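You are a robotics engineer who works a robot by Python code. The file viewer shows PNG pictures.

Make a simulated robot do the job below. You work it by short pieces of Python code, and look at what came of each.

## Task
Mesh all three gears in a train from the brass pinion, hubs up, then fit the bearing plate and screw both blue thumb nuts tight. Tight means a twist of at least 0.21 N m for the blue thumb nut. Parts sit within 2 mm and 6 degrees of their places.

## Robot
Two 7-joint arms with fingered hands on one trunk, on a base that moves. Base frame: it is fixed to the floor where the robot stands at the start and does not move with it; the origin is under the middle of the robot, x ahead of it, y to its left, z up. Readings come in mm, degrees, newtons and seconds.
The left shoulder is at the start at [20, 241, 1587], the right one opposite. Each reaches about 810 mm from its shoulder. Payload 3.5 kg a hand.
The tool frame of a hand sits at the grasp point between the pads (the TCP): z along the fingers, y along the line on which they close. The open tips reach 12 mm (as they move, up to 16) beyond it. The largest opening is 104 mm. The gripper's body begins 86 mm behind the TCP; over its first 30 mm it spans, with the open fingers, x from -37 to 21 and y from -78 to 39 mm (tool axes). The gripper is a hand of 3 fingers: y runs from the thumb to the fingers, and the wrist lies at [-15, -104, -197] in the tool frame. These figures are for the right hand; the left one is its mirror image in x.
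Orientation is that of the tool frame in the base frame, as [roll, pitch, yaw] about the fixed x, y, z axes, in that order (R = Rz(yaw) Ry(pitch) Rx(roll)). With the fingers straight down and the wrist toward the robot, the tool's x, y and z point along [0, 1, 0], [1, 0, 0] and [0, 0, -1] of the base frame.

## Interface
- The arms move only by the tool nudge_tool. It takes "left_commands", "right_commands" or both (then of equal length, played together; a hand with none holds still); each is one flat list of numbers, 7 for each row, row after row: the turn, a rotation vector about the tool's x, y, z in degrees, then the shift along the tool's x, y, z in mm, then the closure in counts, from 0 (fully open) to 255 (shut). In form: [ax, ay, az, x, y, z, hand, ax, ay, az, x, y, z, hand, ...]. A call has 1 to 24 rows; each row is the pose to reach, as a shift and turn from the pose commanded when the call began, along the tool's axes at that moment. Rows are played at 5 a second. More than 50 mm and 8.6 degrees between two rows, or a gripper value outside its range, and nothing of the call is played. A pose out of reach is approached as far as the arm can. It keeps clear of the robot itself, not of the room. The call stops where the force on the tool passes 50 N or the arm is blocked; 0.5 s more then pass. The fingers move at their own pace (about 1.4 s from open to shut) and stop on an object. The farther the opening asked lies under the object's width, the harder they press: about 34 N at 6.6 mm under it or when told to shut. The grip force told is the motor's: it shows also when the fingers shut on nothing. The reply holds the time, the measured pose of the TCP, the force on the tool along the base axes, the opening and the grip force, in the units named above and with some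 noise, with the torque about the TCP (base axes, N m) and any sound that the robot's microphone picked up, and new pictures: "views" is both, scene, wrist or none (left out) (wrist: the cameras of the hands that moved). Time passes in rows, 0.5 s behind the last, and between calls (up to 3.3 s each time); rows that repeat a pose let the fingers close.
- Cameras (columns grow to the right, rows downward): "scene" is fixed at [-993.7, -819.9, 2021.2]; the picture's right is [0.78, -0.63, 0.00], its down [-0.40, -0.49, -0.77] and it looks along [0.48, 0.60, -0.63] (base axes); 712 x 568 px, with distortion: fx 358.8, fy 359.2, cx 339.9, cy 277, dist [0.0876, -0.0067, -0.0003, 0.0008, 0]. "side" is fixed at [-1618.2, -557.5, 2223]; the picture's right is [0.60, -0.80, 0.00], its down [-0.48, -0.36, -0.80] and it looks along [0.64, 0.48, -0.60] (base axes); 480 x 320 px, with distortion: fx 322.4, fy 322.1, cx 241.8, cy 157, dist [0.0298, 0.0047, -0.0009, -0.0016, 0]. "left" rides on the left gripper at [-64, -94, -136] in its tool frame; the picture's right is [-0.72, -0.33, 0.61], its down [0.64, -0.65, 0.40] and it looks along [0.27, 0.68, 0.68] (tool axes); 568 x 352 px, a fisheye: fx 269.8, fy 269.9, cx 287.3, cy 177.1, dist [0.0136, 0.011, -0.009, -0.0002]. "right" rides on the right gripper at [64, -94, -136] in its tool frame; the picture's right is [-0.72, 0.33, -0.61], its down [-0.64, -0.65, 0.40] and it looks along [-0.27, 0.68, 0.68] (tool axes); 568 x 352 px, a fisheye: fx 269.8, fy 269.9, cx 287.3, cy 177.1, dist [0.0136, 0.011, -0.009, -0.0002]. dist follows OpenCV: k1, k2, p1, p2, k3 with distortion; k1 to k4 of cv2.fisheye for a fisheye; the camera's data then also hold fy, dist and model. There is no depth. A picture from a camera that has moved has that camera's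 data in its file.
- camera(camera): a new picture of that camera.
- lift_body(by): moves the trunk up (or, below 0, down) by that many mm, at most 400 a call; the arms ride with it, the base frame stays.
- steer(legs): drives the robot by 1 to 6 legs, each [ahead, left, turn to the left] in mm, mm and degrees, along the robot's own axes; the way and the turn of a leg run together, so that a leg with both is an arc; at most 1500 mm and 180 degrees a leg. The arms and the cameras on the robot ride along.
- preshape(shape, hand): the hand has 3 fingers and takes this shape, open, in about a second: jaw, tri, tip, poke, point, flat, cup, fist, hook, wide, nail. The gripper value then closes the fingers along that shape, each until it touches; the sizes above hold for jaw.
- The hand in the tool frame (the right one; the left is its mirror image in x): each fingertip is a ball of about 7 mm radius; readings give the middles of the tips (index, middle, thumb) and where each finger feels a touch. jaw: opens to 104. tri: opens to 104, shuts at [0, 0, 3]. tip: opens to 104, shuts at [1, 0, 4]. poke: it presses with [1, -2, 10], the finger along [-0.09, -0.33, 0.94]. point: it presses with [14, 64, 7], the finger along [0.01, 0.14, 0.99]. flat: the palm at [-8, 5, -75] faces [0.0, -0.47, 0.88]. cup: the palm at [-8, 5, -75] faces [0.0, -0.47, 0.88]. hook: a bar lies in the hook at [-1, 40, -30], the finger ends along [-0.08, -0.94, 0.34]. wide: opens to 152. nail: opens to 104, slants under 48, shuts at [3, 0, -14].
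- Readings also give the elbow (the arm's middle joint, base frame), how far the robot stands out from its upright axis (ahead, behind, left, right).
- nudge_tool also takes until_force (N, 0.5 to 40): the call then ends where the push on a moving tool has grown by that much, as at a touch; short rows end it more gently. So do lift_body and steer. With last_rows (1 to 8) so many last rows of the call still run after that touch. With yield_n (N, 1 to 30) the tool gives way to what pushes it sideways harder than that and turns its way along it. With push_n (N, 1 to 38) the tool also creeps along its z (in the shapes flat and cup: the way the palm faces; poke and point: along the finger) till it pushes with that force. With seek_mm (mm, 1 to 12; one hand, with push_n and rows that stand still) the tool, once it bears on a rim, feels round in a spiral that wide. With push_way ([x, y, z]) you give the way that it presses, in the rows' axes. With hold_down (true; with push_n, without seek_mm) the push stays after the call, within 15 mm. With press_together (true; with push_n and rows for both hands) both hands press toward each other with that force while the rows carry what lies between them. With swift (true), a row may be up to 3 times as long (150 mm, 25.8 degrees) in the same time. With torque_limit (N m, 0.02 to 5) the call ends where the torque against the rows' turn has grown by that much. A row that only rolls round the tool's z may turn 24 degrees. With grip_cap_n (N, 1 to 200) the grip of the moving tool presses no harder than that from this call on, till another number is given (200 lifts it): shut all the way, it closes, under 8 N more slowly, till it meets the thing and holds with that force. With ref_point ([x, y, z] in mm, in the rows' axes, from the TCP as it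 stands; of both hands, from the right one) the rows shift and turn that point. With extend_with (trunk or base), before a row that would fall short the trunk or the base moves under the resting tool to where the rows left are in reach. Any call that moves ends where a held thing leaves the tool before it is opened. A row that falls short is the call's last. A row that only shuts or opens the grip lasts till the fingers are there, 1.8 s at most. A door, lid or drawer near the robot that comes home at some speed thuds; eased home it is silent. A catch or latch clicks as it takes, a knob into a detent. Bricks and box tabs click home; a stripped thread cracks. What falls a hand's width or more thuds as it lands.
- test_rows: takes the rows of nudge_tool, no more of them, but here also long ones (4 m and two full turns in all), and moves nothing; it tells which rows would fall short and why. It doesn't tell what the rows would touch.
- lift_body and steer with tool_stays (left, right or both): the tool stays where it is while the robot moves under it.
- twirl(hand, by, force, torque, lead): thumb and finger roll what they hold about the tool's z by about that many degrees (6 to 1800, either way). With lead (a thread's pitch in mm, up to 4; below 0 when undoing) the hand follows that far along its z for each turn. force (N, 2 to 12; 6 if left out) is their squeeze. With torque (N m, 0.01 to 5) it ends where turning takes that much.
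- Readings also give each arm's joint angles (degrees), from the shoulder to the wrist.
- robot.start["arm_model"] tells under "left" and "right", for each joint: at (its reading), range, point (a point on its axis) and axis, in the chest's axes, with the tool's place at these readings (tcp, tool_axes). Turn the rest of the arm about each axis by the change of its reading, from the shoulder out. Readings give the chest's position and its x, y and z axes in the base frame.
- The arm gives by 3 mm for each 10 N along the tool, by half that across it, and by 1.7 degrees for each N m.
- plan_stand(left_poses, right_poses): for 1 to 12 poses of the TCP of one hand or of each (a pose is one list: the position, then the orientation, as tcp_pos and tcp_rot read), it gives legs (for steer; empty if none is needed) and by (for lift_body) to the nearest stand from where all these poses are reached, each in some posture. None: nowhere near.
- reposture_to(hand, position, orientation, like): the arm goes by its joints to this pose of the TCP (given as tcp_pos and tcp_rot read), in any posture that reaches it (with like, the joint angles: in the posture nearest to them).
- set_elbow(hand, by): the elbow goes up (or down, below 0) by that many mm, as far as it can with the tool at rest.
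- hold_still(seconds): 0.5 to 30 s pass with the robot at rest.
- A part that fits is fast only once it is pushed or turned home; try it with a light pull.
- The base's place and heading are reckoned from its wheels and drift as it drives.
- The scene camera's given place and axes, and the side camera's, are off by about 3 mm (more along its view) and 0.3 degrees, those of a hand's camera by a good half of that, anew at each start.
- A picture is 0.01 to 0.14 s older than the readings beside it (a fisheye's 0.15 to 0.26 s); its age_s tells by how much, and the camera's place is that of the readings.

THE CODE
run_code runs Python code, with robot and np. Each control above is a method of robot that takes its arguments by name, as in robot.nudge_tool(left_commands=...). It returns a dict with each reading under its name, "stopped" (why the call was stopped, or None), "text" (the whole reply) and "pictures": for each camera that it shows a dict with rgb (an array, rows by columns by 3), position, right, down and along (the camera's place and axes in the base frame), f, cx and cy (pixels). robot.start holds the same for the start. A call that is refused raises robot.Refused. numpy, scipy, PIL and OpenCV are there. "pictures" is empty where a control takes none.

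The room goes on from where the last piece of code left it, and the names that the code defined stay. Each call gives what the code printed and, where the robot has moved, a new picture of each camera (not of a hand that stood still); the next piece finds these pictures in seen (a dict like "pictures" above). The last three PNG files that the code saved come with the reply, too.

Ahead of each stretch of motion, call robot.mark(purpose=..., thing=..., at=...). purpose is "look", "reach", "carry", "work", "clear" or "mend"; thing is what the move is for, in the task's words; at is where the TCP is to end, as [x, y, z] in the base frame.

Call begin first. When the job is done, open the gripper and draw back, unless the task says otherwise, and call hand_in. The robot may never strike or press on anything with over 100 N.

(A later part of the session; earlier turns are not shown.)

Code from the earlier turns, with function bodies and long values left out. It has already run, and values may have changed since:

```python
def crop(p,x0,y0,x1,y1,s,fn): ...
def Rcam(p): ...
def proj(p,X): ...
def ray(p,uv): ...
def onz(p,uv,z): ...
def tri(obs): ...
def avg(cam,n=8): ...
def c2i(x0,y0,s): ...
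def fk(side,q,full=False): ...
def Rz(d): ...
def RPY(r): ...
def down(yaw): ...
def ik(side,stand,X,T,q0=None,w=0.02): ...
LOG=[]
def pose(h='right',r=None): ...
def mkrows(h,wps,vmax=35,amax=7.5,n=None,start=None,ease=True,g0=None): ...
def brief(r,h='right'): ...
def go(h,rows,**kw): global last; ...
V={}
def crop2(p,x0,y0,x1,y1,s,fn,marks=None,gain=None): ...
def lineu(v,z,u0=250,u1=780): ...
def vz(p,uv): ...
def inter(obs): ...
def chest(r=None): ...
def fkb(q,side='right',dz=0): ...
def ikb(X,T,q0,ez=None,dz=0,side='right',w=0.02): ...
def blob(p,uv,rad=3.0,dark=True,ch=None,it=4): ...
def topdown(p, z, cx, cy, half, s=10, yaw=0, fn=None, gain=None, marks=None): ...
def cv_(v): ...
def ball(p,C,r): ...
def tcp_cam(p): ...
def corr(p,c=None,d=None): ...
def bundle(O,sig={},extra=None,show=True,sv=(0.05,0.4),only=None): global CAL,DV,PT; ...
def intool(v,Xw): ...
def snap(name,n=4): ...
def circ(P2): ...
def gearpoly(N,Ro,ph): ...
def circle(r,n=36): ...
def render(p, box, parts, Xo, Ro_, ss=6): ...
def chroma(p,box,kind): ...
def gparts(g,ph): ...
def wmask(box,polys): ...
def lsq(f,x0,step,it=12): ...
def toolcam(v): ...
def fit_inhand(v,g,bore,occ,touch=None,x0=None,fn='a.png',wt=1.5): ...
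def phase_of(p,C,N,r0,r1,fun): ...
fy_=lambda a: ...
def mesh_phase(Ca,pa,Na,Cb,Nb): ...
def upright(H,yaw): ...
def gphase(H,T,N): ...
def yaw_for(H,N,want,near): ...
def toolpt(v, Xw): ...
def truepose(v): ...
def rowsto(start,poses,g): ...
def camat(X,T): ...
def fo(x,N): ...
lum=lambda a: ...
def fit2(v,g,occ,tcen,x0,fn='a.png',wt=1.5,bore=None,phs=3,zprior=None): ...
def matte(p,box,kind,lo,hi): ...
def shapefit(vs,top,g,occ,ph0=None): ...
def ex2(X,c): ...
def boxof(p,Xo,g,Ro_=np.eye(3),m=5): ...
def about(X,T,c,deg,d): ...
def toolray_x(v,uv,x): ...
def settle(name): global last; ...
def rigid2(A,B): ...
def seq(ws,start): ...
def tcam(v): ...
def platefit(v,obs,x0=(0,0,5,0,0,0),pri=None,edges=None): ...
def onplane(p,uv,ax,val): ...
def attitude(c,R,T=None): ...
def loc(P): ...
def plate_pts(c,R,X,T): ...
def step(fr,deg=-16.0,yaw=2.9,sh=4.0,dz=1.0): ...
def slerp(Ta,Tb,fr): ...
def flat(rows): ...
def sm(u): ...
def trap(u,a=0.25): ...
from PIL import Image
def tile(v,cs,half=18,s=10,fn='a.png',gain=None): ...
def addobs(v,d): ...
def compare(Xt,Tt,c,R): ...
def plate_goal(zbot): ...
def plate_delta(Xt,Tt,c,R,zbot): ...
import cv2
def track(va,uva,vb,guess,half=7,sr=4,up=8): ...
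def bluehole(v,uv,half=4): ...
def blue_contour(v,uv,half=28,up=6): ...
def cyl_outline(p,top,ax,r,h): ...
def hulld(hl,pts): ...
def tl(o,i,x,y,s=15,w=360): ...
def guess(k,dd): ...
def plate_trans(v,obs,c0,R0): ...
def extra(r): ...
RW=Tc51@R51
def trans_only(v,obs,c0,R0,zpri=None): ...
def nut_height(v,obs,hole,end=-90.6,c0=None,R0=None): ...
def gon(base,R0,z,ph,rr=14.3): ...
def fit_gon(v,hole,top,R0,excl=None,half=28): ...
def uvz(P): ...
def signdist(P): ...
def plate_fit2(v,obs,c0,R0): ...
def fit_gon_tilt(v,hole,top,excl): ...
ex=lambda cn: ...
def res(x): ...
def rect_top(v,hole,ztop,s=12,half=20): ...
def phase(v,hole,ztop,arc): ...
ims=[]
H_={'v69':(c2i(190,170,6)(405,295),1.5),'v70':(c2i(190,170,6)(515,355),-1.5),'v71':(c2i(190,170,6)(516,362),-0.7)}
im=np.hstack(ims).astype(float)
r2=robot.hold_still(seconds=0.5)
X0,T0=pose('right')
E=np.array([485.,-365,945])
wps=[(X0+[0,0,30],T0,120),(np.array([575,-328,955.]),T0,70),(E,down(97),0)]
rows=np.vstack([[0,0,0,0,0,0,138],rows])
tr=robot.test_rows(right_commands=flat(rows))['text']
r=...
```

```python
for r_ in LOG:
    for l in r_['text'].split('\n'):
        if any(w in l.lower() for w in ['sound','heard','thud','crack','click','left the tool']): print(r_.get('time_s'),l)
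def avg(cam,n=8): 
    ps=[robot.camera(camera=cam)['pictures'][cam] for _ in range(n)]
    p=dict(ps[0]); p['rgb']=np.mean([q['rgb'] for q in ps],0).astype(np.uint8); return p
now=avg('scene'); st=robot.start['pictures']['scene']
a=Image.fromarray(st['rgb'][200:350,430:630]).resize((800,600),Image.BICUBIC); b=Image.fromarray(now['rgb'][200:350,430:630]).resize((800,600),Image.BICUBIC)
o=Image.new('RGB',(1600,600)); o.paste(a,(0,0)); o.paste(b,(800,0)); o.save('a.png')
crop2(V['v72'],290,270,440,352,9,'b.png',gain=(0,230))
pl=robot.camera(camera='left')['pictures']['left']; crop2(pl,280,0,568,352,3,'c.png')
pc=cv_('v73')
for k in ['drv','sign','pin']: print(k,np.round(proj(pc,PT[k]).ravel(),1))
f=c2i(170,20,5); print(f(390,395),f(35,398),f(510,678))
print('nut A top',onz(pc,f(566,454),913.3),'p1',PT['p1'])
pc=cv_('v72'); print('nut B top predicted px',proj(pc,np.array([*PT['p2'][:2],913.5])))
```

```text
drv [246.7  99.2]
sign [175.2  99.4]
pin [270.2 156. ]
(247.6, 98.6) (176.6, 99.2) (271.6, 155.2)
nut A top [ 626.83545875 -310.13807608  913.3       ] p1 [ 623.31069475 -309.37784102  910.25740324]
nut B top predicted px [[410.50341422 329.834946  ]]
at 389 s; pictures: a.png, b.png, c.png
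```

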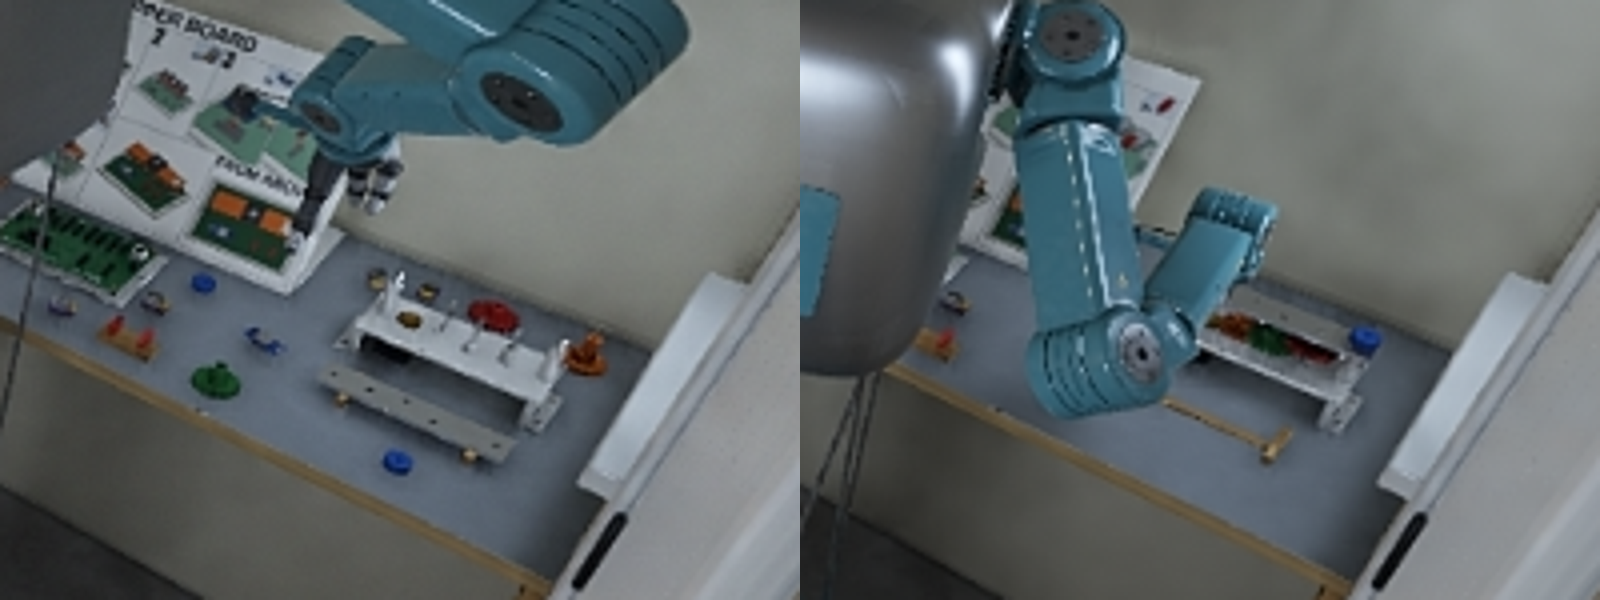

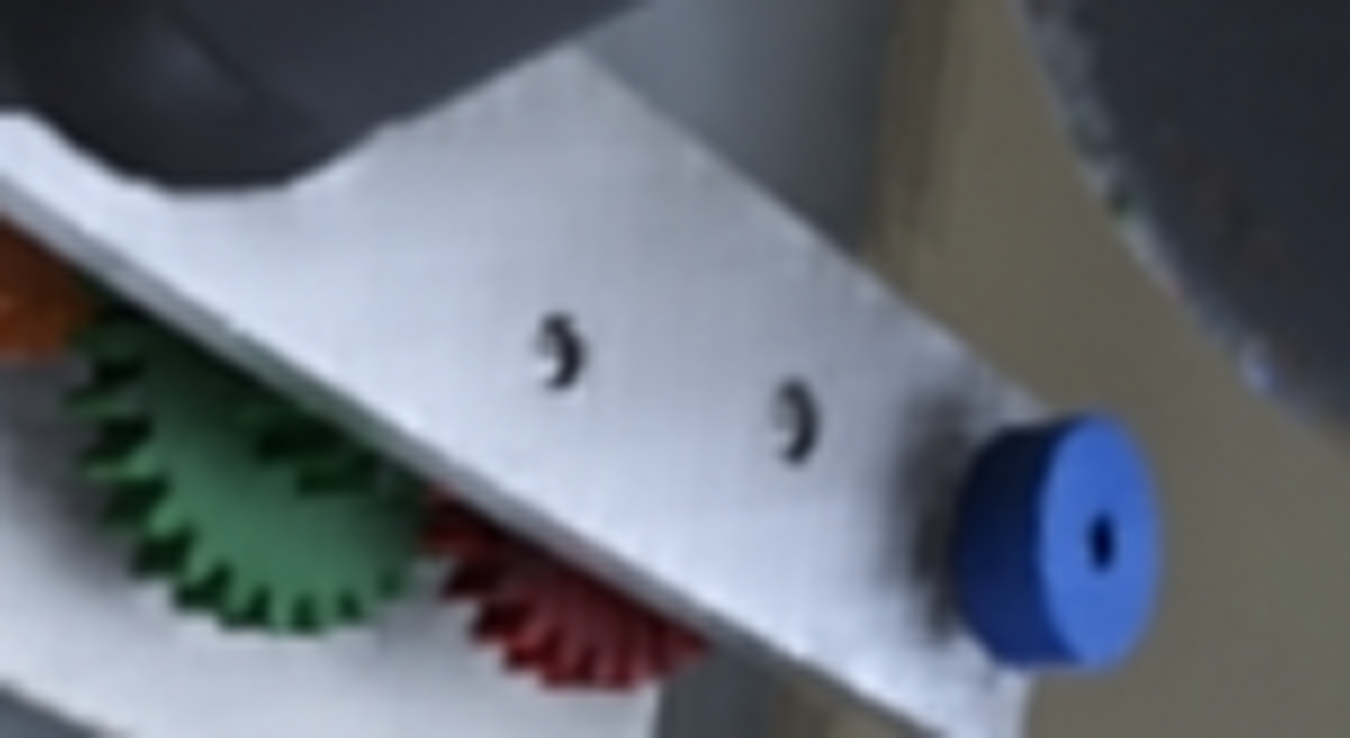

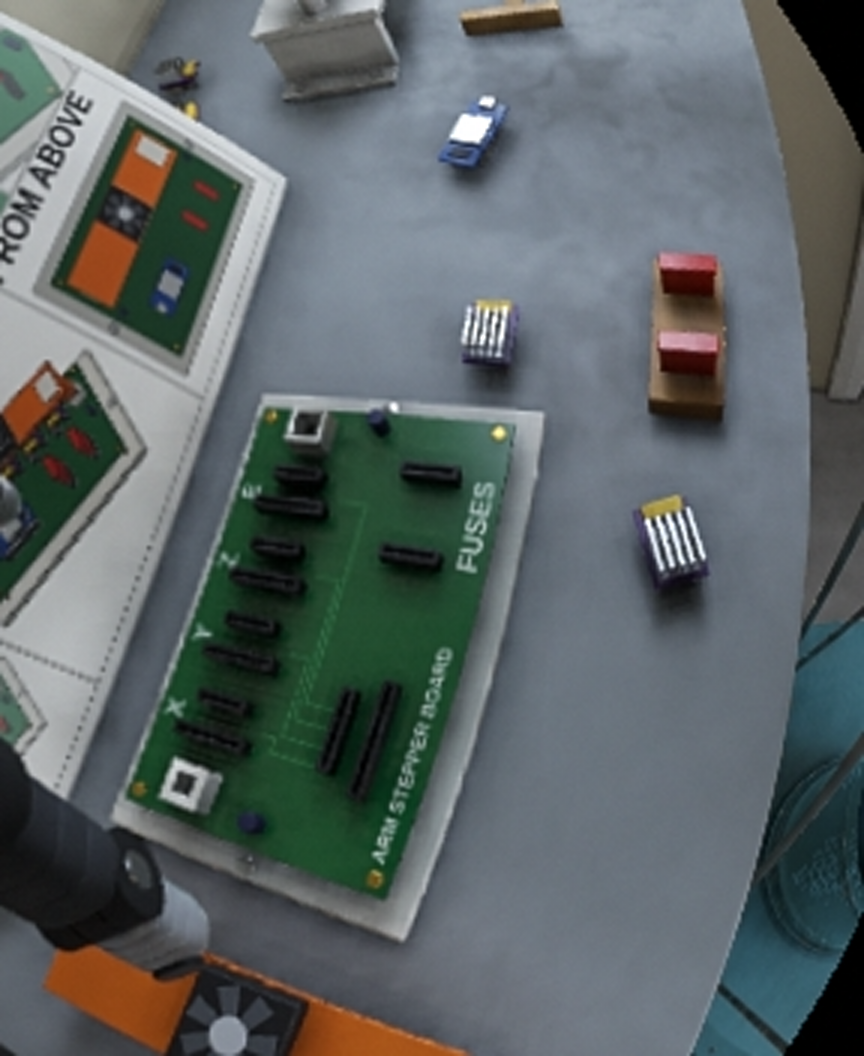

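Request:
hand_in()

```text
Handed in.
```

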